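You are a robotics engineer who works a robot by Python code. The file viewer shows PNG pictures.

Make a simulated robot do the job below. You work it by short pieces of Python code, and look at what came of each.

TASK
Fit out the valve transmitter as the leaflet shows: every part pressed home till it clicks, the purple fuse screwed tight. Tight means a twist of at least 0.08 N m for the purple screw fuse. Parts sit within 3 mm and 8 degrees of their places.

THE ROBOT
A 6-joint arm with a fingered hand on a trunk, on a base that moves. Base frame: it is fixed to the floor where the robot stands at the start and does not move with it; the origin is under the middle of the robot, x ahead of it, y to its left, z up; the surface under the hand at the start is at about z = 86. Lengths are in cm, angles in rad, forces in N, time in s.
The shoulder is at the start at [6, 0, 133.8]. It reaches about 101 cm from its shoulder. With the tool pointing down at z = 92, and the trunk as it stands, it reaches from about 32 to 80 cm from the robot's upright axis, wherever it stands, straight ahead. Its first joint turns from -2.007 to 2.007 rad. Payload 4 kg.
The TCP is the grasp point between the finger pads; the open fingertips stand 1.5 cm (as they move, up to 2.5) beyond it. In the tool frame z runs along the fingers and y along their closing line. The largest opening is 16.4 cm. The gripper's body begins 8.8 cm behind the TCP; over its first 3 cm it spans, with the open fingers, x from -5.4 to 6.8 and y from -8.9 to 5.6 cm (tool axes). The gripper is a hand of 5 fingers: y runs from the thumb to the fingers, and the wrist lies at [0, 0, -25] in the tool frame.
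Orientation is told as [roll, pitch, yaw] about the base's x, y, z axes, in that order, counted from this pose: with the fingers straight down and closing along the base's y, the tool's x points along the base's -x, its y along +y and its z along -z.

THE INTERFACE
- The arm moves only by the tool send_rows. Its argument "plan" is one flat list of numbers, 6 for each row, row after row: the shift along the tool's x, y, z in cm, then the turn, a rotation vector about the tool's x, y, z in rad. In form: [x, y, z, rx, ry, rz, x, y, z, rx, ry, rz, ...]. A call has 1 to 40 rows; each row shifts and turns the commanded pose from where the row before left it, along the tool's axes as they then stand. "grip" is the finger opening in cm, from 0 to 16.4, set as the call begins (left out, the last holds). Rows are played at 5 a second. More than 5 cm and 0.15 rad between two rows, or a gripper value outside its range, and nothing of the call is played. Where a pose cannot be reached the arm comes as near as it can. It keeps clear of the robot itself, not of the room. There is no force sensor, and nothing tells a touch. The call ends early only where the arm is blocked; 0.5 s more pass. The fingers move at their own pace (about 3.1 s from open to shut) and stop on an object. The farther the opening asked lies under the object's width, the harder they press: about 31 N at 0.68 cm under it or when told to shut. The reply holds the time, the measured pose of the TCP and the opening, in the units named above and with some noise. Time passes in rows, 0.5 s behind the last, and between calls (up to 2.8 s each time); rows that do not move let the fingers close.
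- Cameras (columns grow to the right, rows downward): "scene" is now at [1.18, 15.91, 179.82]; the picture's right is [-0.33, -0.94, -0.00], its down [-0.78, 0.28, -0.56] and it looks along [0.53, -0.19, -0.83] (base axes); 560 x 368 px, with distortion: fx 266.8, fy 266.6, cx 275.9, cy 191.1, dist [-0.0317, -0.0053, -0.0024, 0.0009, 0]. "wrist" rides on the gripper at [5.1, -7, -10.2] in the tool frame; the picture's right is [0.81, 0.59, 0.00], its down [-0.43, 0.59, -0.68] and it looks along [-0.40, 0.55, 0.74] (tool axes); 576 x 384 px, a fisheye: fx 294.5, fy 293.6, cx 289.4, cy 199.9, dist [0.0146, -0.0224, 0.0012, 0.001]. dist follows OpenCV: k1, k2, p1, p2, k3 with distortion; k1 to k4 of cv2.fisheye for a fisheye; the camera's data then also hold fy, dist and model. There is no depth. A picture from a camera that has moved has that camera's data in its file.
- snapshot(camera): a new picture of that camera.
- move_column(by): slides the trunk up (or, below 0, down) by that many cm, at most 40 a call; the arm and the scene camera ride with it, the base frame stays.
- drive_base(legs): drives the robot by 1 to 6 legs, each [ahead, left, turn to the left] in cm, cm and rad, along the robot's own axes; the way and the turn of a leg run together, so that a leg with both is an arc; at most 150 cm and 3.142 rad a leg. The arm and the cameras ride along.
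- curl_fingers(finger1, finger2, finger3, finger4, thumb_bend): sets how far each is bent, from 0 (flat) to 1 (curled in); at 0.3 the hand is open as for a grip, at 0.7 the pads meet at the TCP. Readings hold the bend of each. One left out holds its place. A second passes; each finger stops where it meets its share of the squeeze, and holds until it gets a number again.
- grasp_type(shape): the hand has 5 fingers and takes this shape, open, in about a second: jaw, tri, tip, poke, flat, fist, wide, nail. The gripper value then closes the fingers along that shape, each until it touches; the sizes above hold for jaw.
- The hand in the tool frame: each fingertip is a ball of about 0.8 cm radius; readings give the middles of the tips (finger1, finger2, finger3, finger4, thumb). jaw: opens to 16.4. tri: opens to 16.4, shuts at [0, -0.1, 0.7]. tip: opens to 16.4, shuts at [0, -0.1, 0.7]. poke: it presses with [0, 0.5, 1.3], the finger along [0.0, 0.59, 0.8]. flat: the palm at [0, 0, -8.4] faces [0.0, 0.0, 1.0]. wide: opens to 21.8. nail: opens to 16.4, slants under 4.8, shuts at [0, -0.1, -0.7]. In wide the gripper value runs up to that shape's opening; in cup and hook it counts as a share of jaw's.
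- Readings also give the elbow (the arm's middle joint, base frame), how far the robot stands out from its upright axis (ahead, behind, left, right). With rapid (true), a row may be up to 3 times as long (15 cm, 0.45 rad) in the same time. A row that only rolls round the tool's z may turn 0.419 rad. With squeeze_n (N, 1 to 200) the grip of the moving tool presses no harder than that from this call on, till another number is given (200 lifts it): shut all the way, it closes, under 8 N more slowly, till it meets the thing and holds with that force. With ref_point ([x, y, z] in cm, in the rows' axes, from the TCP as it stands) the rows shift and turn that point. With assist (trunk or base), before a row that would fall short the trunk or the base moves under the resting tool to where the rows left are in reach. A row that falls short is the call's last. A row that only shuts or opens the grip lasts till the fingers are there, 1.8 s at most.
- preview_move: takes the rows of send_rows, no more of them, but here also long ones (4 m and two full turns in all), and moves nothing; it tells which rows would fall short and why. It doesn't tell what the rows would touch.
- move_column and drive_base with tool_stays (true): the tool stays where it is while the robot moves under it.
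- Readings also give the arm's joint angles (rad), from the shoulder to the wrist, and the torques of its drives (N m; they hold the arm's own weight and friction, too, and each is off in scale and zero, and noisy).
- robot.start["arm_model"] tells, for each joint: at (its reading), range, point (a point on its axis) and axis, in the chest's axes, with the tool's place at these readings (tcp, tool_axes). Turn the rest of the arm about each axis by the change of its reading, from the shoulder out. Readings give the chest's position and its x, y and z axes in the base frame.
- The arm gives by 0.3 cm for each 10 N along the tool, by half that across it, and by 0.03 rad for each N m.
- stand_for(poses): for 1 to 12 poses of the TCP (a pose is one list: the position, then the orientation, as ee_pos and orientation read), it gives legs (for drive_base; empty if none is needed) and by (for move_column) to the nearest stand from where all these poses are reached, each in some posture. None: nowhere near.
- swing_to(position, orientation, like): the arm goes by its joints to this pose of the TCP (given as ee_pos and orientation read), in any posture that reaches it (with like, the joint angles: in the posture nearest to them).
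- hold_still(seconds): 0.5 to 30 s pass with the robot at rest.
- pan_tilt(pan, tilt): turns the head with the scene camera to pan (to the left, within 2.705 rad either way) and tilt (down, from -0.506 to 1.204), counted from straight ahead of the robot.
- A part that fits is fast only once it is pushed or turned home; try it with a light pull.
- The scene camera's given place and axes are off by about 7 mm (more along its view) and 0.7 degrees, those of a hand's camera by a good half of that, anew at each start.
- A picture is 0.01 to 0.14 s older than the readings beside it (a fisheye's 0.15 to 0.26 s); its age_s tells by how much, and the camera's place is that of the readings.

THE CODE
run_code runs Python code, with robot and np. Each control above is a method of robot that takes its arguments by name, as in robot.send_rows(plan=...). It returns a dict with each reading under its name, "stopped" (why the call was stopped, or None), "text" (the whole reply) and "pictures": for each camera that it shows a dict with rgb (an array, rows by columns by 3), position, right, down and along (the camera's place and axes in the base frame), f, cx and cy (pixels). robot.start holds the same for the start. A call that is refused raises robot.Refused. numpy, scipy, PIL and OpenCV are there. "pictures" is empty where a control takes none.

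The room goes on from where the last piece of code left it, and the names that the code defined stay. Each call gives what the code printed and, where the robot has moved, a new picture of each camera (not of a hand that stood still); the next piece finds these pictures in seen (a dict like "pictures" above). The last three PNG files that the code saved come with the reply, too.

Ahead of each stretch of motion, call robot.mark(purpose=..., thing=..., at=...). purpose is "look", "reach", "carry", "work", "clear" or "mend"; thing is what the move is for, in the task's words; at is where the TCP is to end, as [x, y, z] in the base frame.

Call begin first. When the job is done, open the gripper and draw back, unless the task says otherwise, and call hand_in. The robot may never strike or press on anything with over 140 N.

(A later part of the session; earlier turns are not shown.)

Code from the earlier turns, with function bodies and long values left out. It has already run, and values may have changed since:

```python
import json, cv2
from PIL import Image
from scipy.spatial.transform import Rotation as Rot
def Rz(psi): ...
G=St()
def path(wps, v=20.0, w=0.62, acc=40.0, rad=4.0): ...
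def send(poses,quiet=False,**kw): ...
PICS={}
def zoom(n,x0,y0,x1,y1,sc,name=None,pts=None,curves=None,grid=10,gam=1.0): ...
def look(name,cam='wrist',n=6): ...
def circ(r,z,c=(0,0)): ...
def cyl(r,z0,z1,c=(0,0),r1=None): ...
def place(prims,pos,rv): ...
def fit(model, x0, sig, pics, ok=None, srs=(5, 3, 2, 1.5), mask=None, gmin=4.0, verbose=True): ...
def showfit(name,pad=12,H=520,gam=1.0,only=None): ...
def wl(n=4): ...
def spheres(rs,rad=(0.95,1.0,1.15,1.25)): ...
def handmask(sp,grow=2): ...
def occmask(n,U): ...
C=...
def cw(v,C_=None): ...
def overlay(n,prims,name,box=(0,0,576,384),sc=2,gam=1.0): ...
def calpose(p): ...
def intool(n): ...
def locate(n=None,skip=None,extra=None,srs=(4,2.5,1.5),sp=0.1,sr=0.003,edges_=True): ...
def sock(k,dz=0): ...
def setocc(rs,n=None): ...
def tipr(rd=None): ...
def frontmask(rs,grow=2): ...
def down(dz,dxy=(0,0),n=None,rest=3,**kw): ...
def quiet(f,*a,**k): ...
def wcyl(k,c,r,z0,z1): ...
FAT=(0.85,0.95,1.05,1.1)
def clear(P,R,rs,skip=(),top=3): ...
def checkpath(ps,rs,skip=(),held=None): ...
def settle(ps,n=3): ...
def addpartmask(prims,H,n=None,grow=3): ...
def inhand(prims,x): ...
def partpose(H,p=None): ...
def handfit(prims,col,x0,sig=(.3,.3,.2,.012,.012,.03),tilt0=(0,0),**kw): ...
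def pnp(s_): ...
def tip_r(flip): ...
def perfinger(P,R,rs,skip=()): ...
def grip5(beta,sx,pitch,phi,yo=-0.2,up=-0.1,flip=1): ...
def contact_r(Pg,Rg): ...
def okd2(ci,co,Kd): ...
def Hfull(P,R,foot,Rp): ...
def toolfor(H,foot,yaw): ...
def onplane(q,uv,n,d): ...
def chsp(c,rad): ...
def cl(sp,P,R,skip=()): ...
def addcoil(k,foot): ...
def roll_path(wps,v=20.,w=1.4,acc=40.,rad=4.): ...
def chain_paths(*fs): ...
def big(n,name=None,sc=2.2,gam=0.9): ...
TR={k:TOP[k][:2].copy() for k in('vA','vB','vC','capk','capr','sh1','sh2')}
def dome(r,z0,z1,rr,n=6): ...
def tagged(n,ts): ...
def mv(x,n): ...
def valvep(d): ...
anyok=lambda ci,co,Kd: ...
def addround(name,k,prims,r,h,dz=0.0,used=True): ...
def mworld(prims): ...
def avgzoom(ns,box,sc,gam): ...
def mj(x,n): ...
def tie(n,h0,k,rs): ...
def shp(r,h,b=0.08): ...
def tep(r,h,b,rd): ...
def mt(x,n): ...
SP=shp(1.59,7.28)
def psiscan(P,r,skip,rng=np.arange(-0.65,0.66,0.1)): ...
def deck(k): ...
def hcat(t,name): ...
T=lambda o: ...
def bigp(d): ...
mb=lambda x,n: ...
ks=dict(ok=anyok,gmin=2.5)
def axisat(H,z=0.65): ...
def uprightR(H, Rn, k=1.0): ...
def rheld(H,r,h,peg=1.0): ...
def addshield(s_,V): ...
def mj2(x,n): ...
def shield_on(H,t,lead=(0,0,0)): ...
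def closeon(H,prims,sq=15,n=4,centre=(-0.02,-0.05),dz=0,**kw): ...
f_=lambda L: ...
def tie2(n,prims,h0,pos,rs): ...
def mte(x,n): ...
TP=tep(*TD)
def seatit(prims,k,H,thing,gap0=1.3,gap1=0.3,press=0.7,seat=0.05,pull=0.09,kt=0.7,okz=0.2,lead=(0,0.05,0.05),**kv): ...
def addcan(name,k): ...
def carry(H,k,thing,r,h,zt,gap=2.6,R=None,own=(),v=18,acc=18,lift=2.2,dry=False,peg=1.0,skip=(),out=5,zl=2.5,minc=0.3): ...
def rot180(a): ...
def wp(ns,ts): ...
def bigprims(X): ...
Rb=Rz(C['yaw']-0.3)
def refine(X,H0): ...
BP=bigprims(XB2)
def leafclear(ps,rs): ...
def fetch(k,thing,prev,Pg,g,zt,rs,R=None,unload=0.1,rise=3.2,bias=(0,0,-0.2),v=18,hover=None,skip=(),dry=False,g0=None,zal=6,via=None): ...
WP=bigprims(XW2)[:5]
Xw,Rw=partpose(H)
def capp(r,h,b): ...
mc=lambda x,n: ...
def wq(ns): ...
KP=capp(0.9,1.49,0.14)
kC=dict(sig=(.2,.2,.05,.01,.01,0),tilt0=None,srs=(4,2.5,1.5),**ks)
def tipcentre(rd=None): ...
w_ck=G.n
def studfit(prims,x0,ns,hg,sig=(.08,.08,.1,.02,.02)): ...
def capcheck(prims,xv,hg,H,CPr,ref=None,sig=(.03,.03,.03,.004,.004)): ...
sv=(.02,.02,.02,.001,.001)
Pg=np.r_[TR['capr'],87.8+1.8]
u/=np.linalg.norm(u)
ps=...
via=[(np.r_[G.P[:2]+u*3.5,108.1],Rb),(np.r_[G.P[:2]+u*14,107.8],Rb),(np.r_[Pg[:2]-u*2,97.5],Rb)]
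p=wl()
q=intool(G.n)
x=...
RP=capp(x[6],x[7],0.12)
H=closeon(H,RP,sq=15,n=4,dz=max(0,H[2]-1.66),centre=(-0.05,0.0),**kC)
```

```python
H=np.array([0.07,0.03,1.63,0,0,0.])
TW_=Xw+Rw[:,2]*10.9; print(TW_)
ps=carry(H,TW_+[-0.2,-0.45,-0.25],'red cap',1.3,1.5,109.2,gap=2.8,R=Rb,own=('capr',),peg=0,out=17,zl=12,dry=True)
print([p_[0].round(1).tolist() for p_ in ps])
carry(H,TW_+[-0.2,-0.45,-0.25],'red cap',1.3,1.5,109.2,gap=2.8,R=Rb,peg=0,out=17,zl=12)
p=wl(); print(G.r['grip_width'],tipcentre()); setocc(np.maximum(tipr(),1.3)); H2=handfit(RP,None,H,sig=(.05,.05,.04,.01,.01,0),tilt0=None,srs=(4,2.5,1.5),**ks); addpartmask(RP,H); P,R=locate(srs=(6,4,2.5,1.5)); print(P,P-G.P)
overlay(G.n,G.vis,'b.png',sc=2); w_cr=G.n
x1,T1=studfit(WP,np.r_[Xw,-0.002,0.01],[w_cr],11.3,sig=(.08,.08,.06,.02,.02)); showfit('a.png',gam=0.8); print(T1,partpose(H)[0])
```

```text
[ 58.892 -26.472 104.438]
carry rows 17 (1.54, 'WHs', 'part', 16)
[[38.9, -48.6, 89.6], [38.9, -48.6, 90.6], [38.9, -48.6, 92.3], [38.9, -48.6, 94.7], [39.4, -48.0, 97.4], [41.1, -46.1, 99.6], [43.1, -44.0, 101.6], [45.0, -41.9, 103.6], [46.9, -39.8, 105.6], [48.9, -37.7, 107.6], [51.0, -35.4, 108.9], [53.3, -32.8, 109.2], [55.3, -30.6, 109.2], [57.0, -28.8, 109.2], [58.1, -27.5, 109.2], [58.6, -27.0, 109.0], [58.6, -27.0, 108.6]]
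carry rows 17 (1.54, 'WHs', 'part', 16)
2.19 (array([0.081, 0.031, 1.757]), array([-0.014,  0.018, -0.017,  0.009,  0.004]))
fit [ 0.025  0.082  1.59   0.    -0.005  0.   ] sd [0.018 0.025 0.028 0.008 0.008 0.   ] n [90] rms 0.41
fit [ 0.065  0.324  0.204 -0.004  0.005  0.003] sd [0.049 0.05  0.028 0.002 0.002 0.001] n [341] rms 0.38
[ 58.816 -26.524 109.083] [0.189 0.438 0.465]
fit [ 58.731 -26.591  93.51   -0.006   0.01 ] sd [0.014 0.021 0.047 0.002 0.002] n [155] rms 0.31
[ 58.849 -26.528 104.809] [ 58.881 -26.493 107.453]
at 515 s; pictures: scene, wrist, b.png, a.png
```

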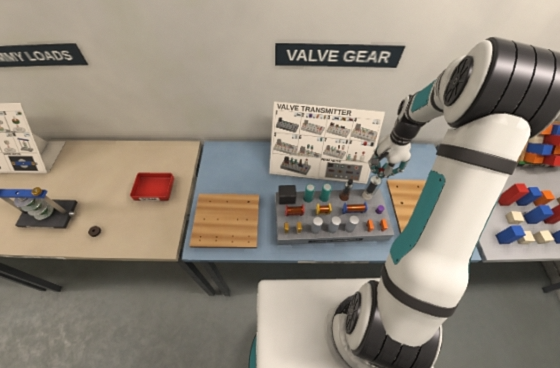

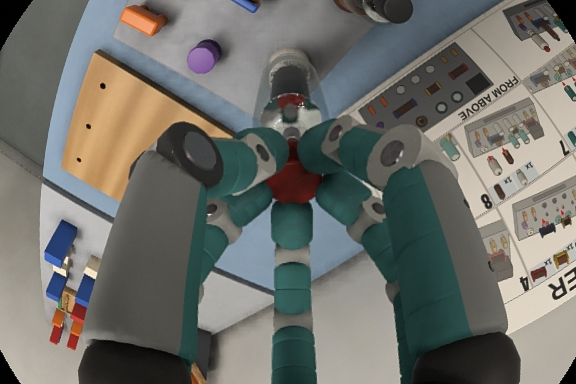

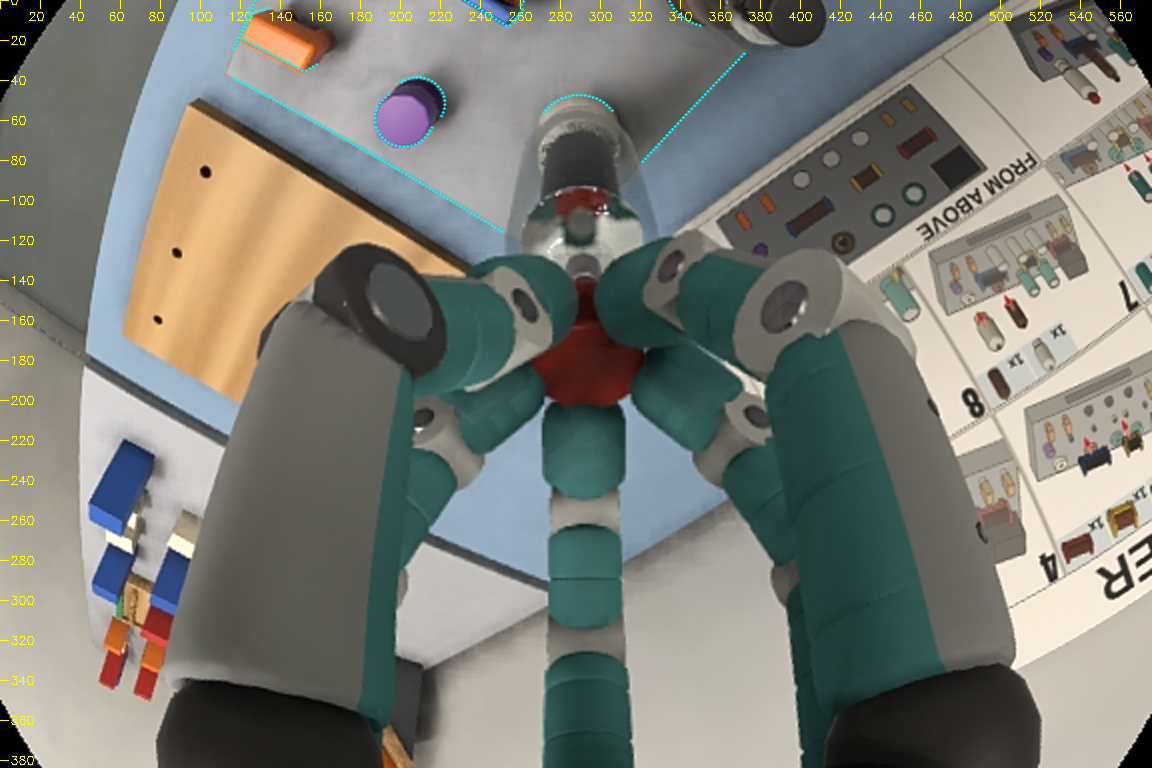

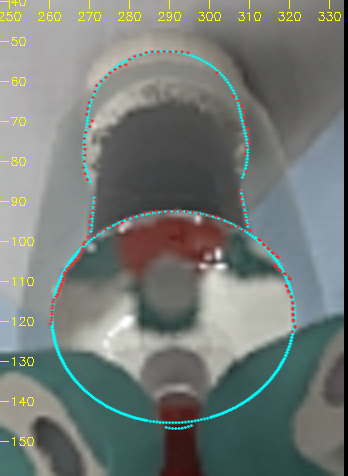

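```python
H=np.array([0.05,0.055,1.6,0,0,0.]); xv=x1.copy(); G.ref=G.r
capgap=partpose(H)[0][2]-(x1[2]+10.9)
down(capgap-1.3,(0.02,0.04),n=4); G.ref=G.r; capcheck(WP,xv,10.9,H,RP,None,(.04,.04,.03,.003,.003)); G.free=G.defl.copy(); showfit('a.png',gam=0.8)
if np.hypot(*G.e[:2])<0.2:
    xv=G.xv.copy(); down(G.e[2]-0.48,-G.e[:2]*0.7); capcheck(WP,xv,10.9,H,RP,G.ref,(.03,.03,.02,.001,.001))
zoom(G.n,240,70,340,220,6,'b.png',gam=0.7);
```

```text
w195 valve [ 58.749 -26.568  93.521  -0.002   0.014] n 137 | cap foot - glass top [0.023 0.047 1.22 ] | P-cmd [0.2  0.43 0.4 ] F [0. 0. 0.] grip 2.19 tips [0.06 0.04 1.75]
w196 valve [ 58.74  -26.553  93.528  -0.002   0.014] n 121 | cap foot - glass top [0.014 0.011 0.448] | P-cmd [0.21 0.44 0.37] F [-0.5 -0.   0.6] grip 2.18 tips [0.05 0.01 1.8 ]
at 518 s; pictures: scene, wrist, a.png, b.png
```

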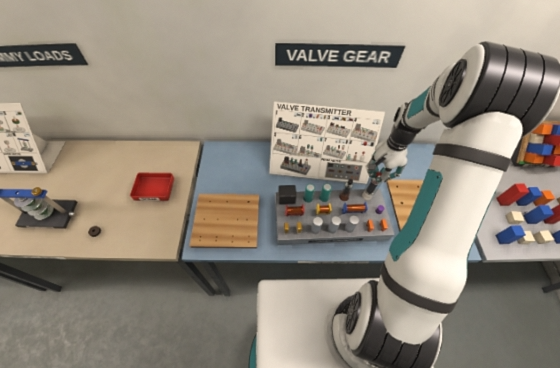

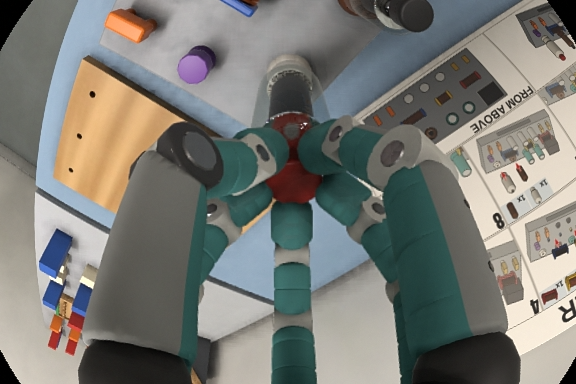

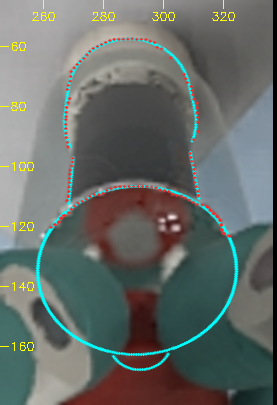

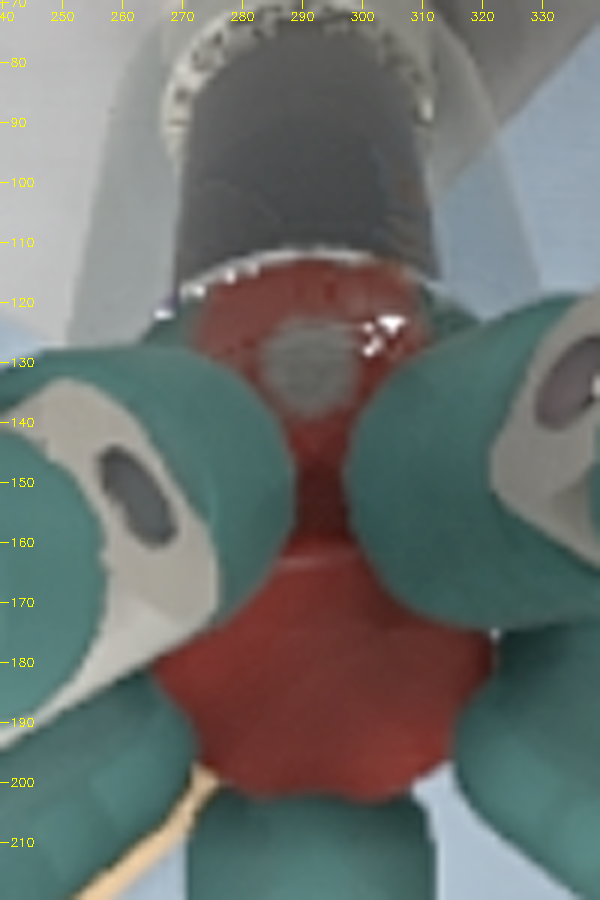

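```python
robot.mark(purpose='work',thing='red cap',at=list(G.P-[0,0,1.15]))
G.free=G.defl.copy(); G.ref=G.r; wpre=G.n; xv=G.xv.copy()
down(G.e[2]+0.72); capcheck(WP,xv,10.9,H,RP,G.ref,sv); e2=G.e[2]; wp_=G.n
if e2<0.15:
    d=G.defl[2]-G.free[2]; down(-(d*1.13+0.12),n=3); capcheck(WP,xv,10.9,H,RP,G.ref,sv); print('give',G.defl[2]-G.free[2],'hand rose',G.e[2]-e2,G.r['fingertips'])
hcat([zoom(n,255,100,330,215,6,gam=0.6) for n in(wpre,wp_,G.n)],'a.png')
```

```text
w197 valve [ 58.76  -26.541  93.532  -0.001   0.015] n 111 | cap foot - glass top [ 0.017 -0.017  0.01 ] | P-cmd [0.23 0.42 1.1 ] F [  1.3  -2.3 -17.7] grip 2.17 tips [0.1  0.03 1.77]
w198 valve [ 58.72  -26.54   93.514  -0.003   0.013] n 114 | cap foot - glass top [-0.045  0.033  0.173] | P-cmd [0.11 0.49 0.3 ] F [-0.4  0.1  2. ] grip 2.15 tips [0.1  0.03 1.77]
give -0.07060229915981608 hand rose 0.1626310954332979 [[1.74, -0.69, 0.6], [1.12, 1.47, 0.57], [-1.1, 1.34, 0.54], [-1.6, -0.5, 0.6], [0.09, -1.73, 0.65]]
at 521 s; pictures: scene, wrist, a.png
```

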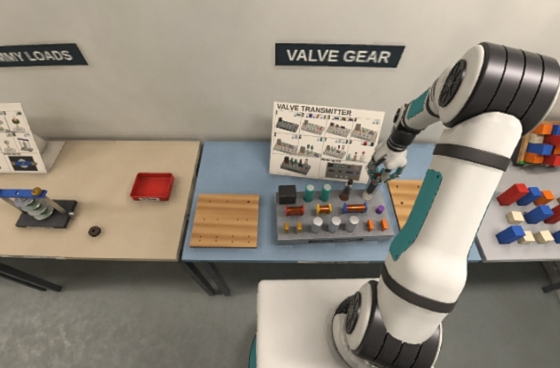

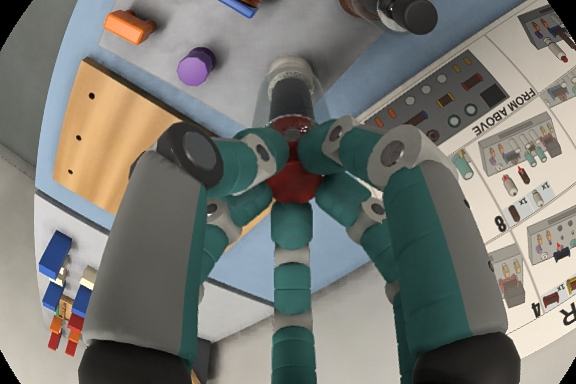

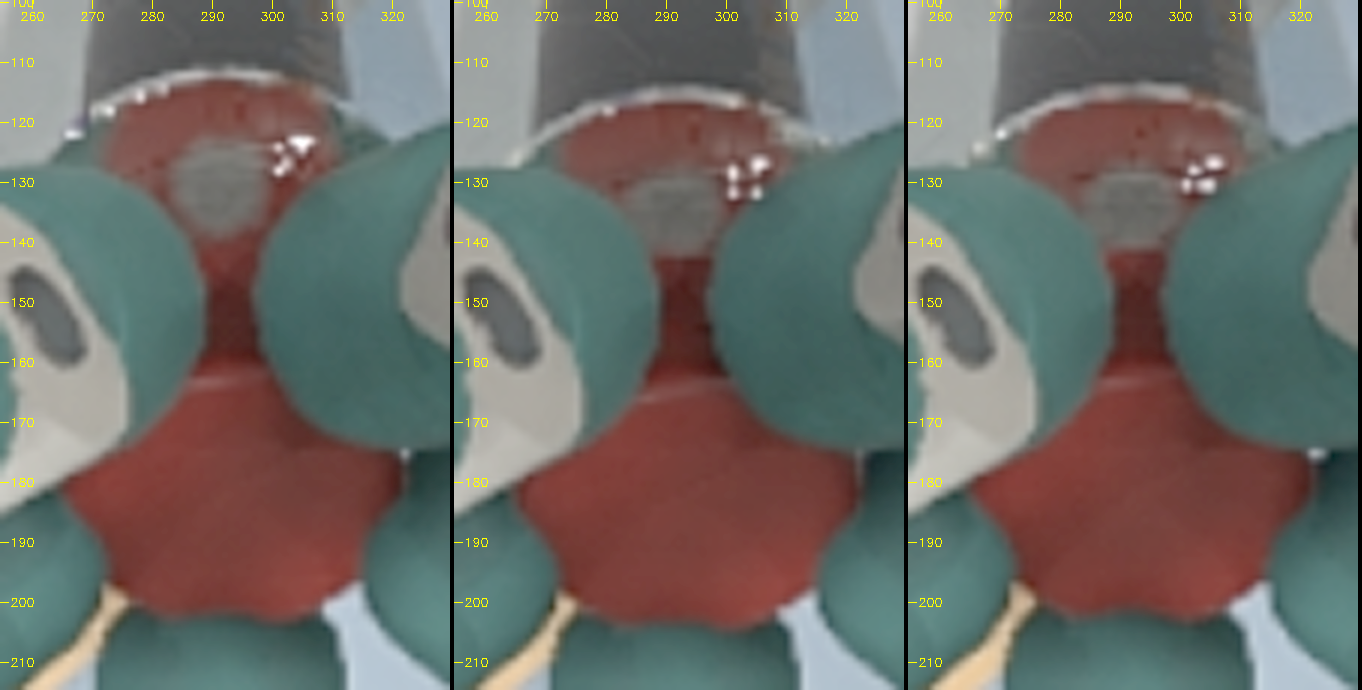

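```python
w0_=G.n; e3=G.e[2]; down(-0.07,n=1); capcheck(WP,xv,10.9,H,RP,G.ref,sv); print('give',G.defl[2]-G.free[2],'hand rose',G.e[2]-e3)
def shiftpx(a,b,box):
    A=cv2.cvtColor(PICS[a]['rgb'],cv2.COLOR_RGB2GRAY).astype(np.float32); B=cv2.cvtColor(PICS[b]['rgb'],cv2.COLOR_RGB2GRAY).astype(np.float32)
    x0,y0,x1,y1=box; W=np.eye(2,3,dtype=np.float32); cv2.findTransformECC(A[y0:y1,x0:x1],B[y0:y1,x0:x1],W,cv2.MOTION_TRANSLATION,(3,100,1e-6),None,3); return W[:,2].round(2)
for a,b in((wp_,w0_),(w0_,G.n)): print(a,b,'valve',shiftpx(a,b,(262,52,322,112)),'fuse',shiftpx(a,b,(170,38,225,92)),'cap',shiftpx(a,b,(280,192,308,212)))
hcat([zoom(n,255,100,330,215,6,gam=0.6) for n in(wp_,w0_,G.n)],'a.png')
```

```text
w199 valve [ 58.719 -26.535  93.513  -0.003   0.013] n 116 | cap foot - glass top [-0.047  0.033  0.17 ] | P-cmd [0.11 0.49 0.22] F [ 0.2 -0.3  3.2] grip 2.14 tips [0.1  0.03 1.77]
give -0.14520052017684293 hand rose -0.0029206784251840645
w197 w198 valve [1.33 1.58] fuse [2.2  0.87] cap [ 0.18 -0.78]
w198 w199 valve [-0.08 -0.16] fuse [0.09 0.07] cap [-0.02 -0.14]
at 522 s; pictures: scene, wrist, a.png
```

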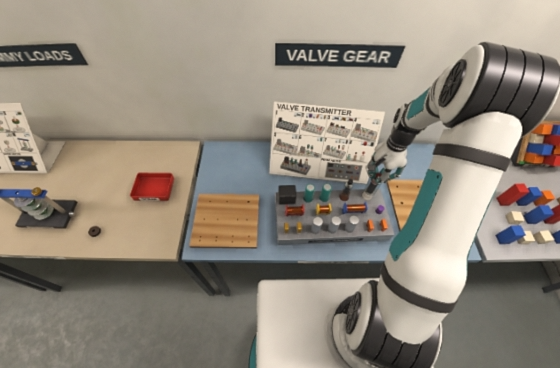

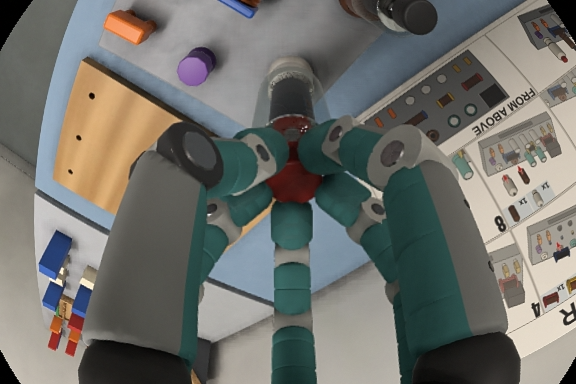

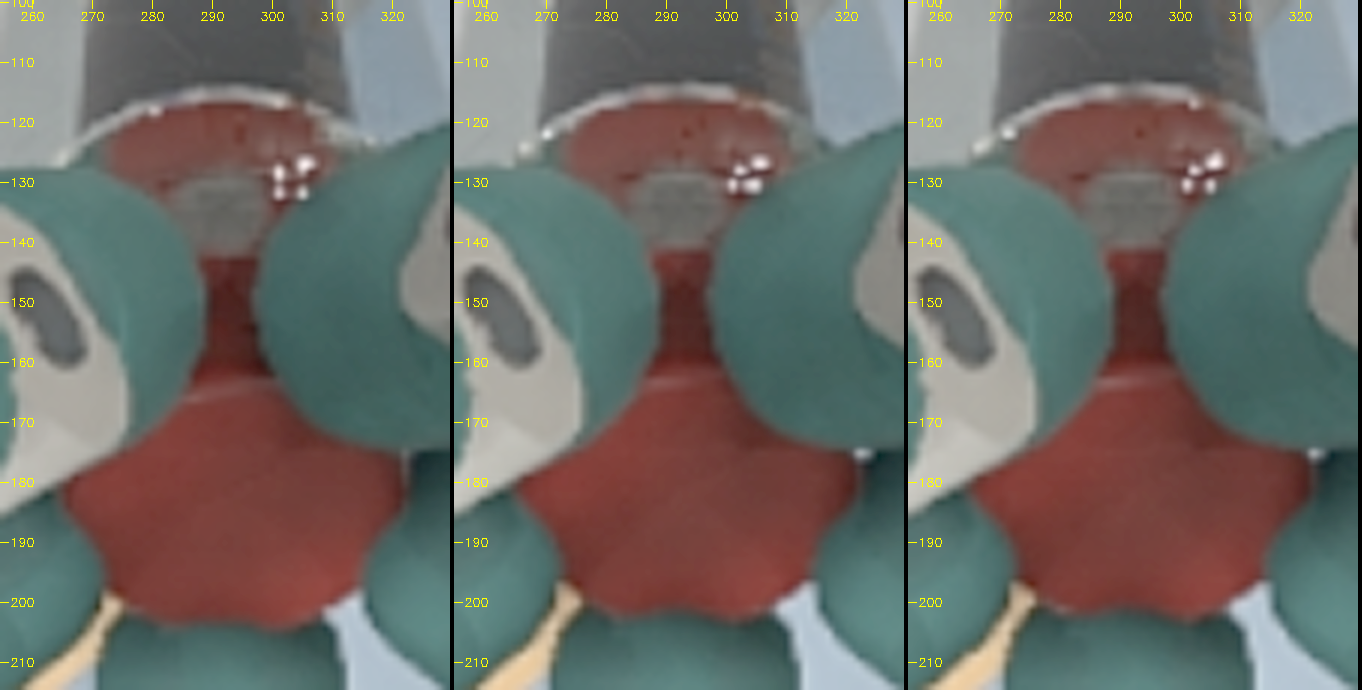

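```python
wcyl('CR',[58.87,-26.5],1.3,92,106.1)
Pe=cw([-3,-17,0]); Pe[2]=116
robot.mark(purpose='clear',thing='red cap',at=list(Pe))
send([(G.P-[0,0,0.1],G.R)]*2,grip=4.5,quiet=True)
ps=path([(G.P+[0,0,4.0],G.R),(np.r_[G.P[:2]*0.8+Pe[:2]*0.2,113],G.R),(Pe,Rz(C['yaw']-0.5))],v=16,acc=18,rad=2.5)
print(len(ps),checkpath(ps[:4],[3.1]*5,()),[clear(P,R,min(9,3.05+0.53*(i+1)),(),1)[0][:2] for i,(P,R) in enumerate(ps)][:8],leafclear(ps,9))
send(settle(ps,4),grip=16.4)
p=wl(8); wF=G.n; sn=look('sF','scene',8); big(wF,'a.png',2.4); Image.fromarray(cv2.resize(sn['rgb'],None,fx=2.4,fy=2.4,interpolation=cv2.INTER_CUBIC)).save('b.png')
```

```text
16 (0.43, 'WH2', 0, 0) [(0.84, 'WH'), (1.49, 'CR'), (2.63, 'CR'), (3.86, 'CR'), (4.4, 'CR'), (5.34, 'CR'), (6.23, 'CR'), (7.64, 'CR')] 10.74
t 527.2 ee [43.6, -5.51, 115.79] [0.003, -0.002, -2.346] err [ 2.06 -2.76 -0.21] [-4. -1. 34.] grip 16.37 q [0.133, -0.115, 0.0, 2.559, -0.002, 0.695, 0.3]
at 527 s; pictures: scene, wrist, a.png, b.png
```

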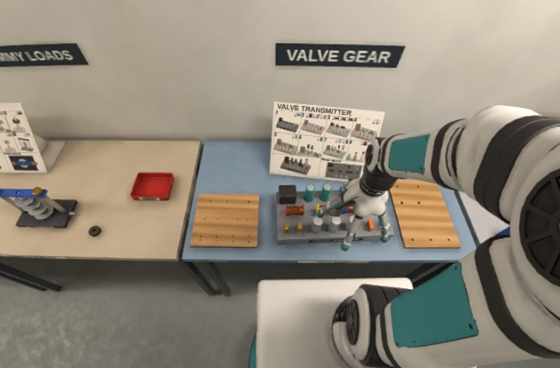

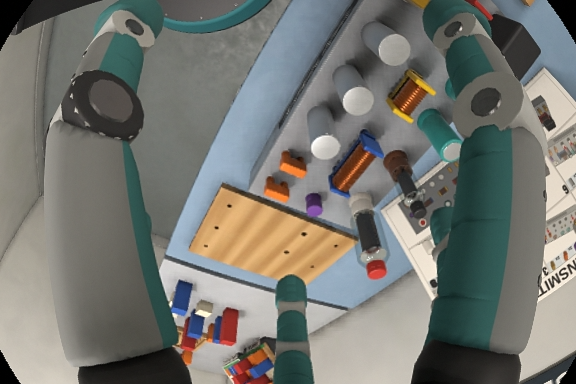

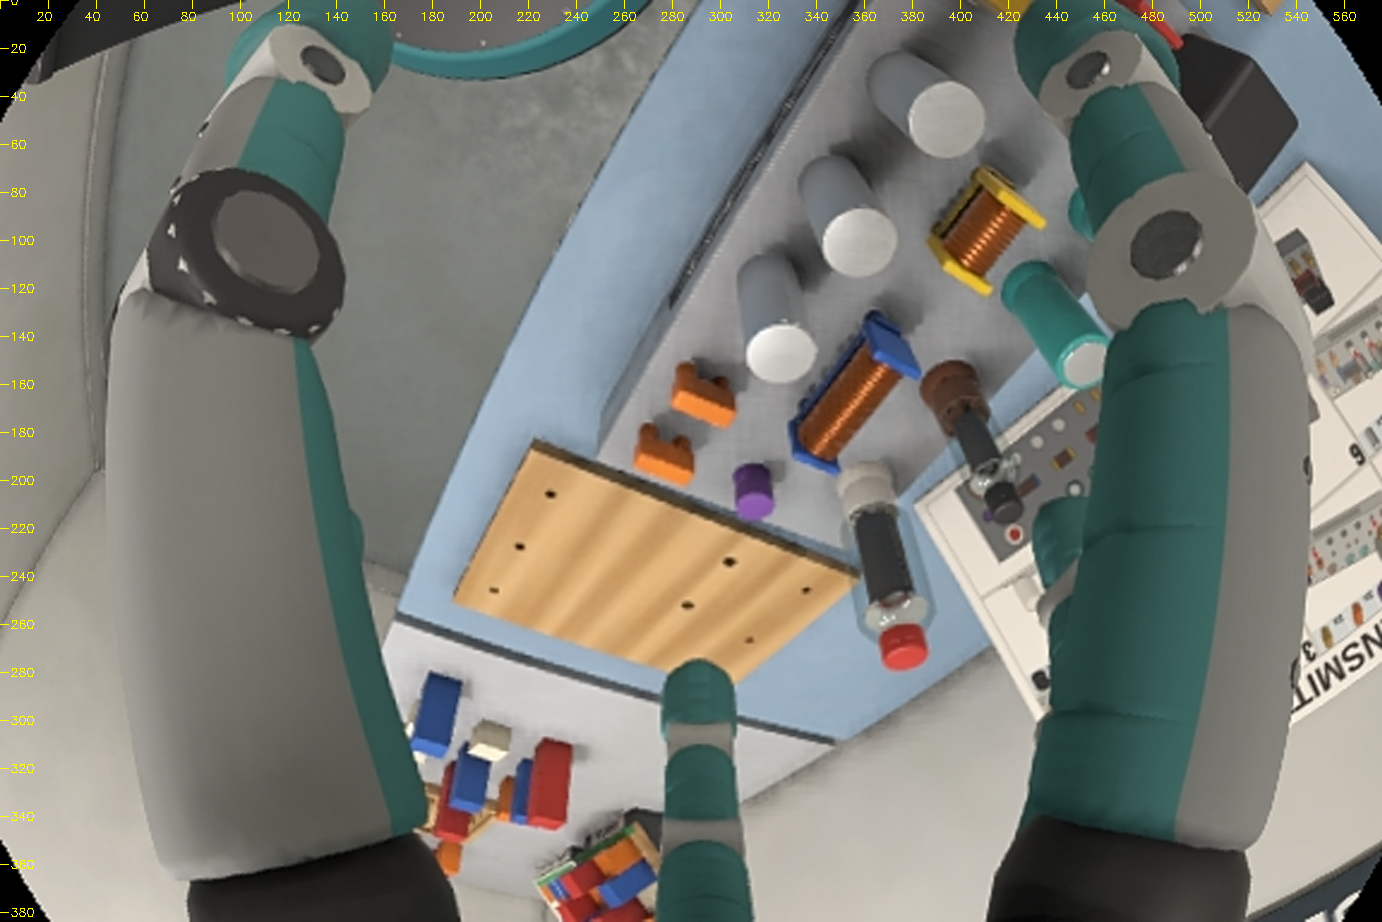

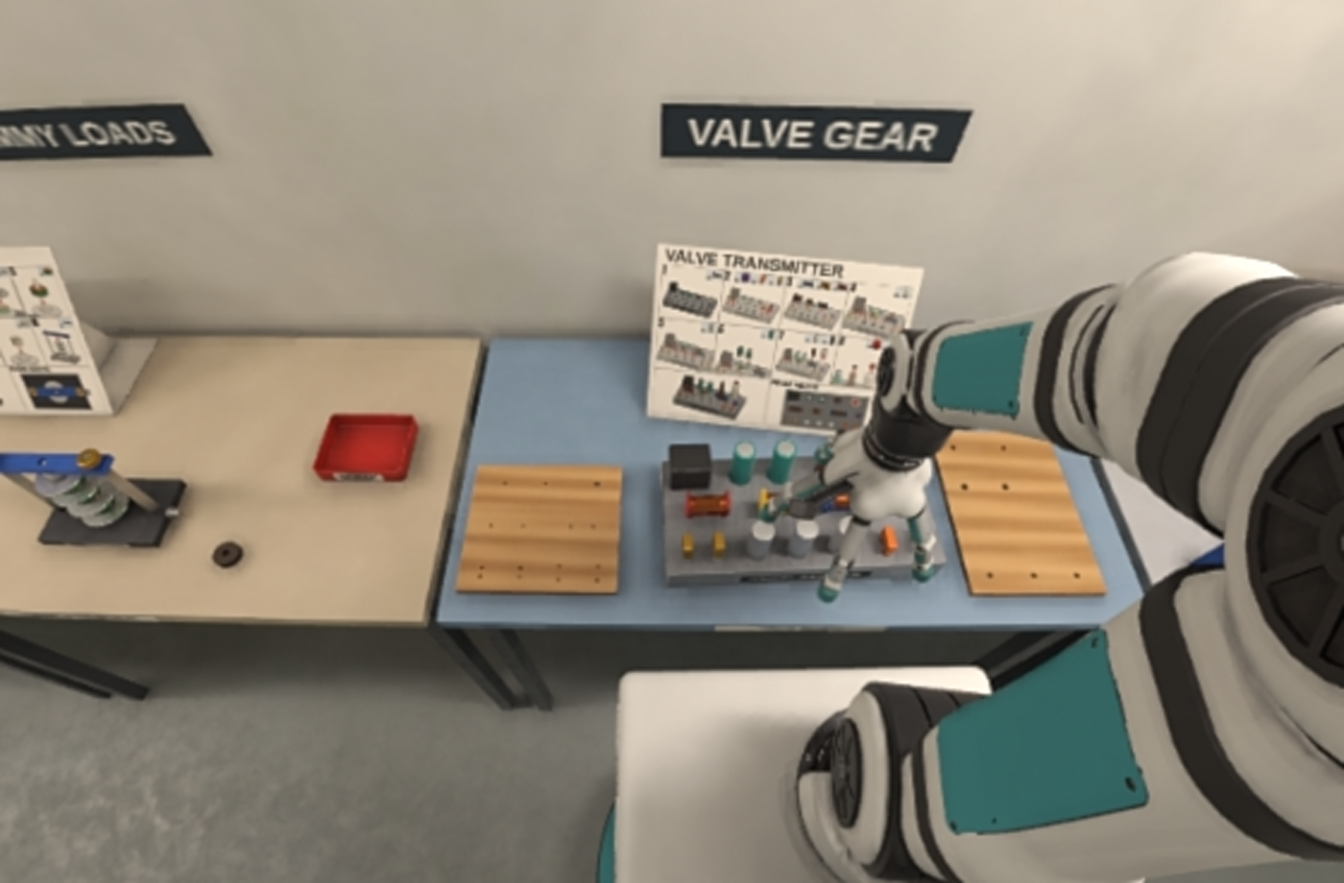

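```python
print(G.r['text'][:600])
G.occ=handmask(spheres(tipr(),FAT),6); PICS[wF]['occ']=G.occ; P,R=locate(srs=(8,5,3,2,1.5),sp=0.2,sr=0.01); print(P)
def rep_(name,prims,foot,ns,sig=(.3,.3,.3,.03,.03)):
    x=quiet(fit,mworld(prims),np.r_[foot,0,0],sig,wq(ns),mask=occmask,srs=(3,2,1.5,1.2),gmin=3); print('%-8s off %s cm  tilt %.1f deg  n %s'%(name,(x[:3]-foot).round(2),np.degrees(np.hypot(*x[3:])),[len(t) for _,t in G.fit])); return x
for k in('k1','k2','k3'): rep_('shield'+k,SP,deck(k),[wF,'w155','w156'])
rep_('teal2',TP,sock('t2'),[wF,'w171','w175']); rep_('teal1',TP,sock('t1'),['w164','w168'])
xb=rep_('brown',BP[:3],sock('br'),[wF,w_ck]); xw=rep_('white',WP[:3],sock('wh'),[wF,w_cr])
tb=xb[:3]+Rot.from_rotvec([xb[3],xb[4],0]).as_matrix()@[0,0,7.91]; tw_=xw[:3]+Rot.from_rotvec([xw[3],xw[4],0]).as_matrix()@[0,0,10.9]
rep_('blackcap',KP,tb,[wF,'w196','w198'],(.2,.2,.3,.03,.03)); rep_('redcap',RP,tw_,[wF],(.02,.02,.3,.03,.03))
allp=G.vis+[a for k in('k1','k2','k3') for a in place(SP,deck(k)+[0,0,0.1],[0,0,0])]
allp=[(k,X) for k,X in allp if k!='occ']+place(TP,sock('t2',0.1),[0,0,0])+place(KP,tb,[0,0,0])+place(RP,tw_,[0,0,0])
hcat([overlay(wF,allp,None,(250,0,480,290),3),zoom(wF,340,140,440,290,6,gam=0.8)],'a.png')
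```

```text
clock: 527.2
ee_pos: [43.6, -5.51, 115.79]
orientation: [0.003, -0.002, -2.346]
grip_width: 16.37
shape: jaw
bend: [0.3, 0.3, 0.3, 0.3, 0.3]
fingertips: [[8.62, -2.83, 0.6], [5.25, 7.37, 0.76], [-5.24, 7.33, 0.54], [-8.57, -2.74, 0.73], [-0.05, -9.0, 0.68]]
joint angles: [0.133, -0.115, 0.0, 2.559, -0.002, 0.695, 0.3]
joint torques: [-1.22, -4.68, -0.49, -8.02, 0.15, -0.18, -0.4]
elbow: [17.48, 7.6, 169.37]
out of reach, approached as far as the arm can: row 13 (row 13: joint 3 at its end (1 is at the shoulder); short by 0.8 cm and 0.0 rad)
joints allow a turn about the tool's z of: [2.618, -3
fit [ 0.04   0.335 -0.125 -0.003 -0.003 -0.003] sd [0.046 0.042 0.038 0.001 0.001 0.001] n [707] rms 0.25
[ 43.617  -5.235 115.731]
shieldk1 off [-0.03  0.01  0.25] cm  tilt 0.7 deg  n [160, 185, 238]
shieldk2 off [-0.02 -0.06  0.23] cm  tilt 1.0 deg  n [137, 258, 253]
shieldk3 off [-0.   -0.02  0.15] cm  tilt 0.7 deg  n [142, 190, 126]
teal2    off [-0.06  0.01  0.21] cm  tilt 0.5 deg  n [72, 255, 317]
teal1    off [-0.15  0.01  0.4 ] cm  tilt 0.7 deg  n [179, 163]
brown    off [-0.1   0.1   0.15] cm  tilt 2.1 deg  n [78, 94]
white    off [-0.06  0.02  0.18] cm  tilt 0.8 deg  n [96, 92]
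blackcap off [-0.07  0.13  0.16] cm  tilt 2.8 deg  n [40, 111, 122]
redcap   off [-0.02 -0.02  0.17] cm  tilt 2.1 deg  n [75]
at 527 s; pictures: a.png
```

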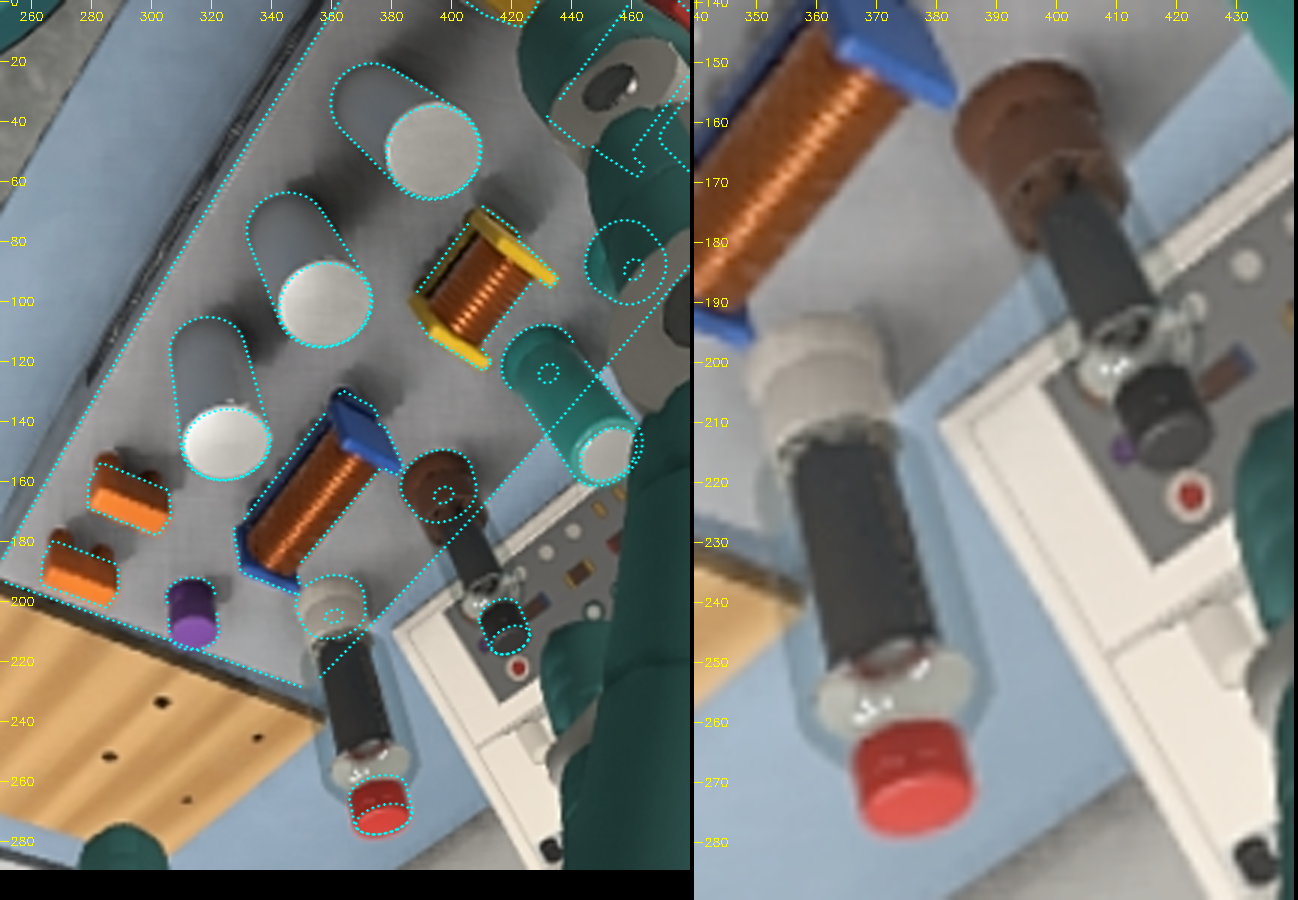

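```python
def mjt(x,n):
    c=np.r_[x[:2],C['cz']]
    if n['tag']==0: return place([('hull',cyl(x[3],0,1.16,r1=x[3]-0.17))],c,[0,0,0])+[('occ',X) for _,X in place([('hull',cyl(1.75,0,6))],c+[0,0,x[2]],[x[4],x[5],0])]
    return place(TP,c+[0,0,x[2]],[x[4],x[5],0])
for k,ns in[('t1',['w164','w165','w166','w167','w168']),('t1',['w139','w147','w164','w168']),('t2',['w171','w172','w175',w_ck,wF])]:
    pics=[dict(q) for q in wp(ns,[0,1])]
    x=quiet(fit,mjt,np.r_[sock(k)[:2],1.3,1.87,0,0],[.05,.05,.3,.01,.005,.005],pics,mask=occmask,srs=(3,2,1.5,1.2),gmin=2.5); print(k,(x[:2]-sock(k)[:2]).round(2),'foot over deck',x[2].round(2),x[4:].round(3))
# head camera: tops of the two cans, against the empty sockets seen earlier from the same place
for k in('t1','t2'):
    a=quiet(fit,lambda x,_:[('ring',circ(1.7,sock(k)[2],x[:2]))],sock(k)[:2],[.5,.5],['s105'],srs=(2,1.5,1),gmin=3)
    b=quiet(fit,lambda x,_:[('ring',circ(1.28,x[0],a))],[sock(k)[2]+6.4],[.6],['s192'],srs=(2,1.5,1),gmin=3); print(k,'top over socket',(b[0]-sock(k)[2]).round(2))
hcat([zoom('w164',340,45,420,110,7,gam=0.6),zoom('w171',325,0,405,65,7,gam=0.6)],'a.png'); zoom('s192',295,175,340,210,18,'b.png');
```

```text
t1 [-0.03  0.05] foot over deck 1.34 [0.011 0.011]
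t1 [-0.03  0.05] foot over deck 1.32 [0.009 0.01 ]
t2 [-0.05  0.01] foot over deck 1.37 [-0.002  0.007]
t1 top over socket 6.06
t2 top over socket 5.97
at 527 s; pictures: a.png, b.png
```

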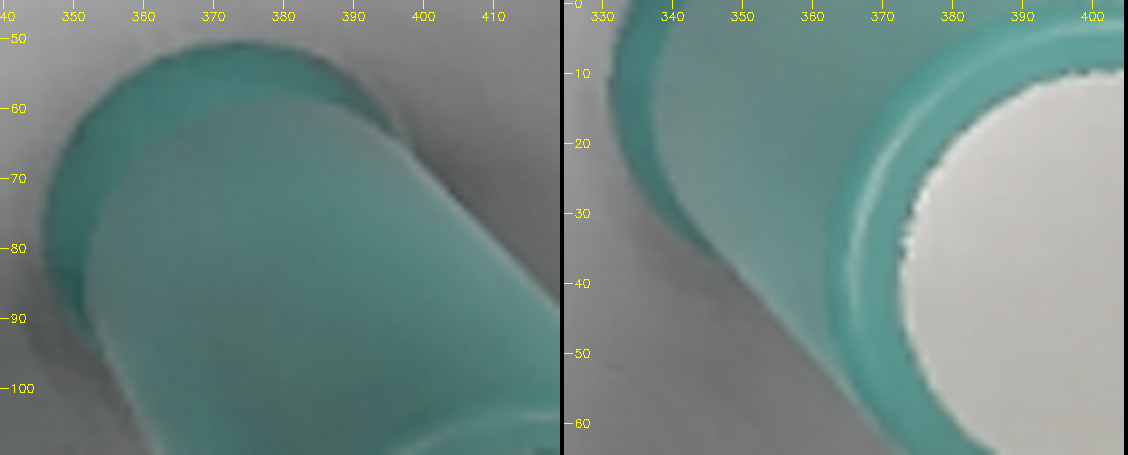

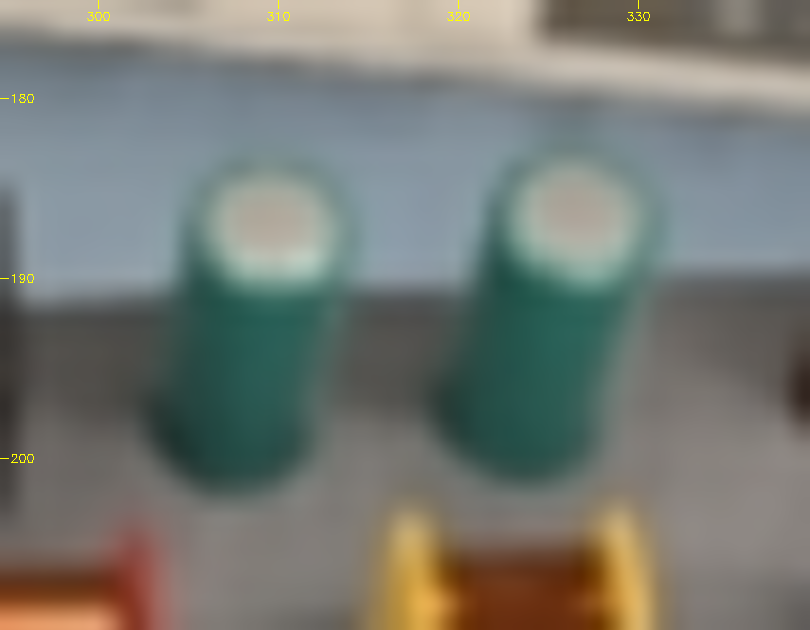

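Request:
hand_in()

```text
Handed in.
```

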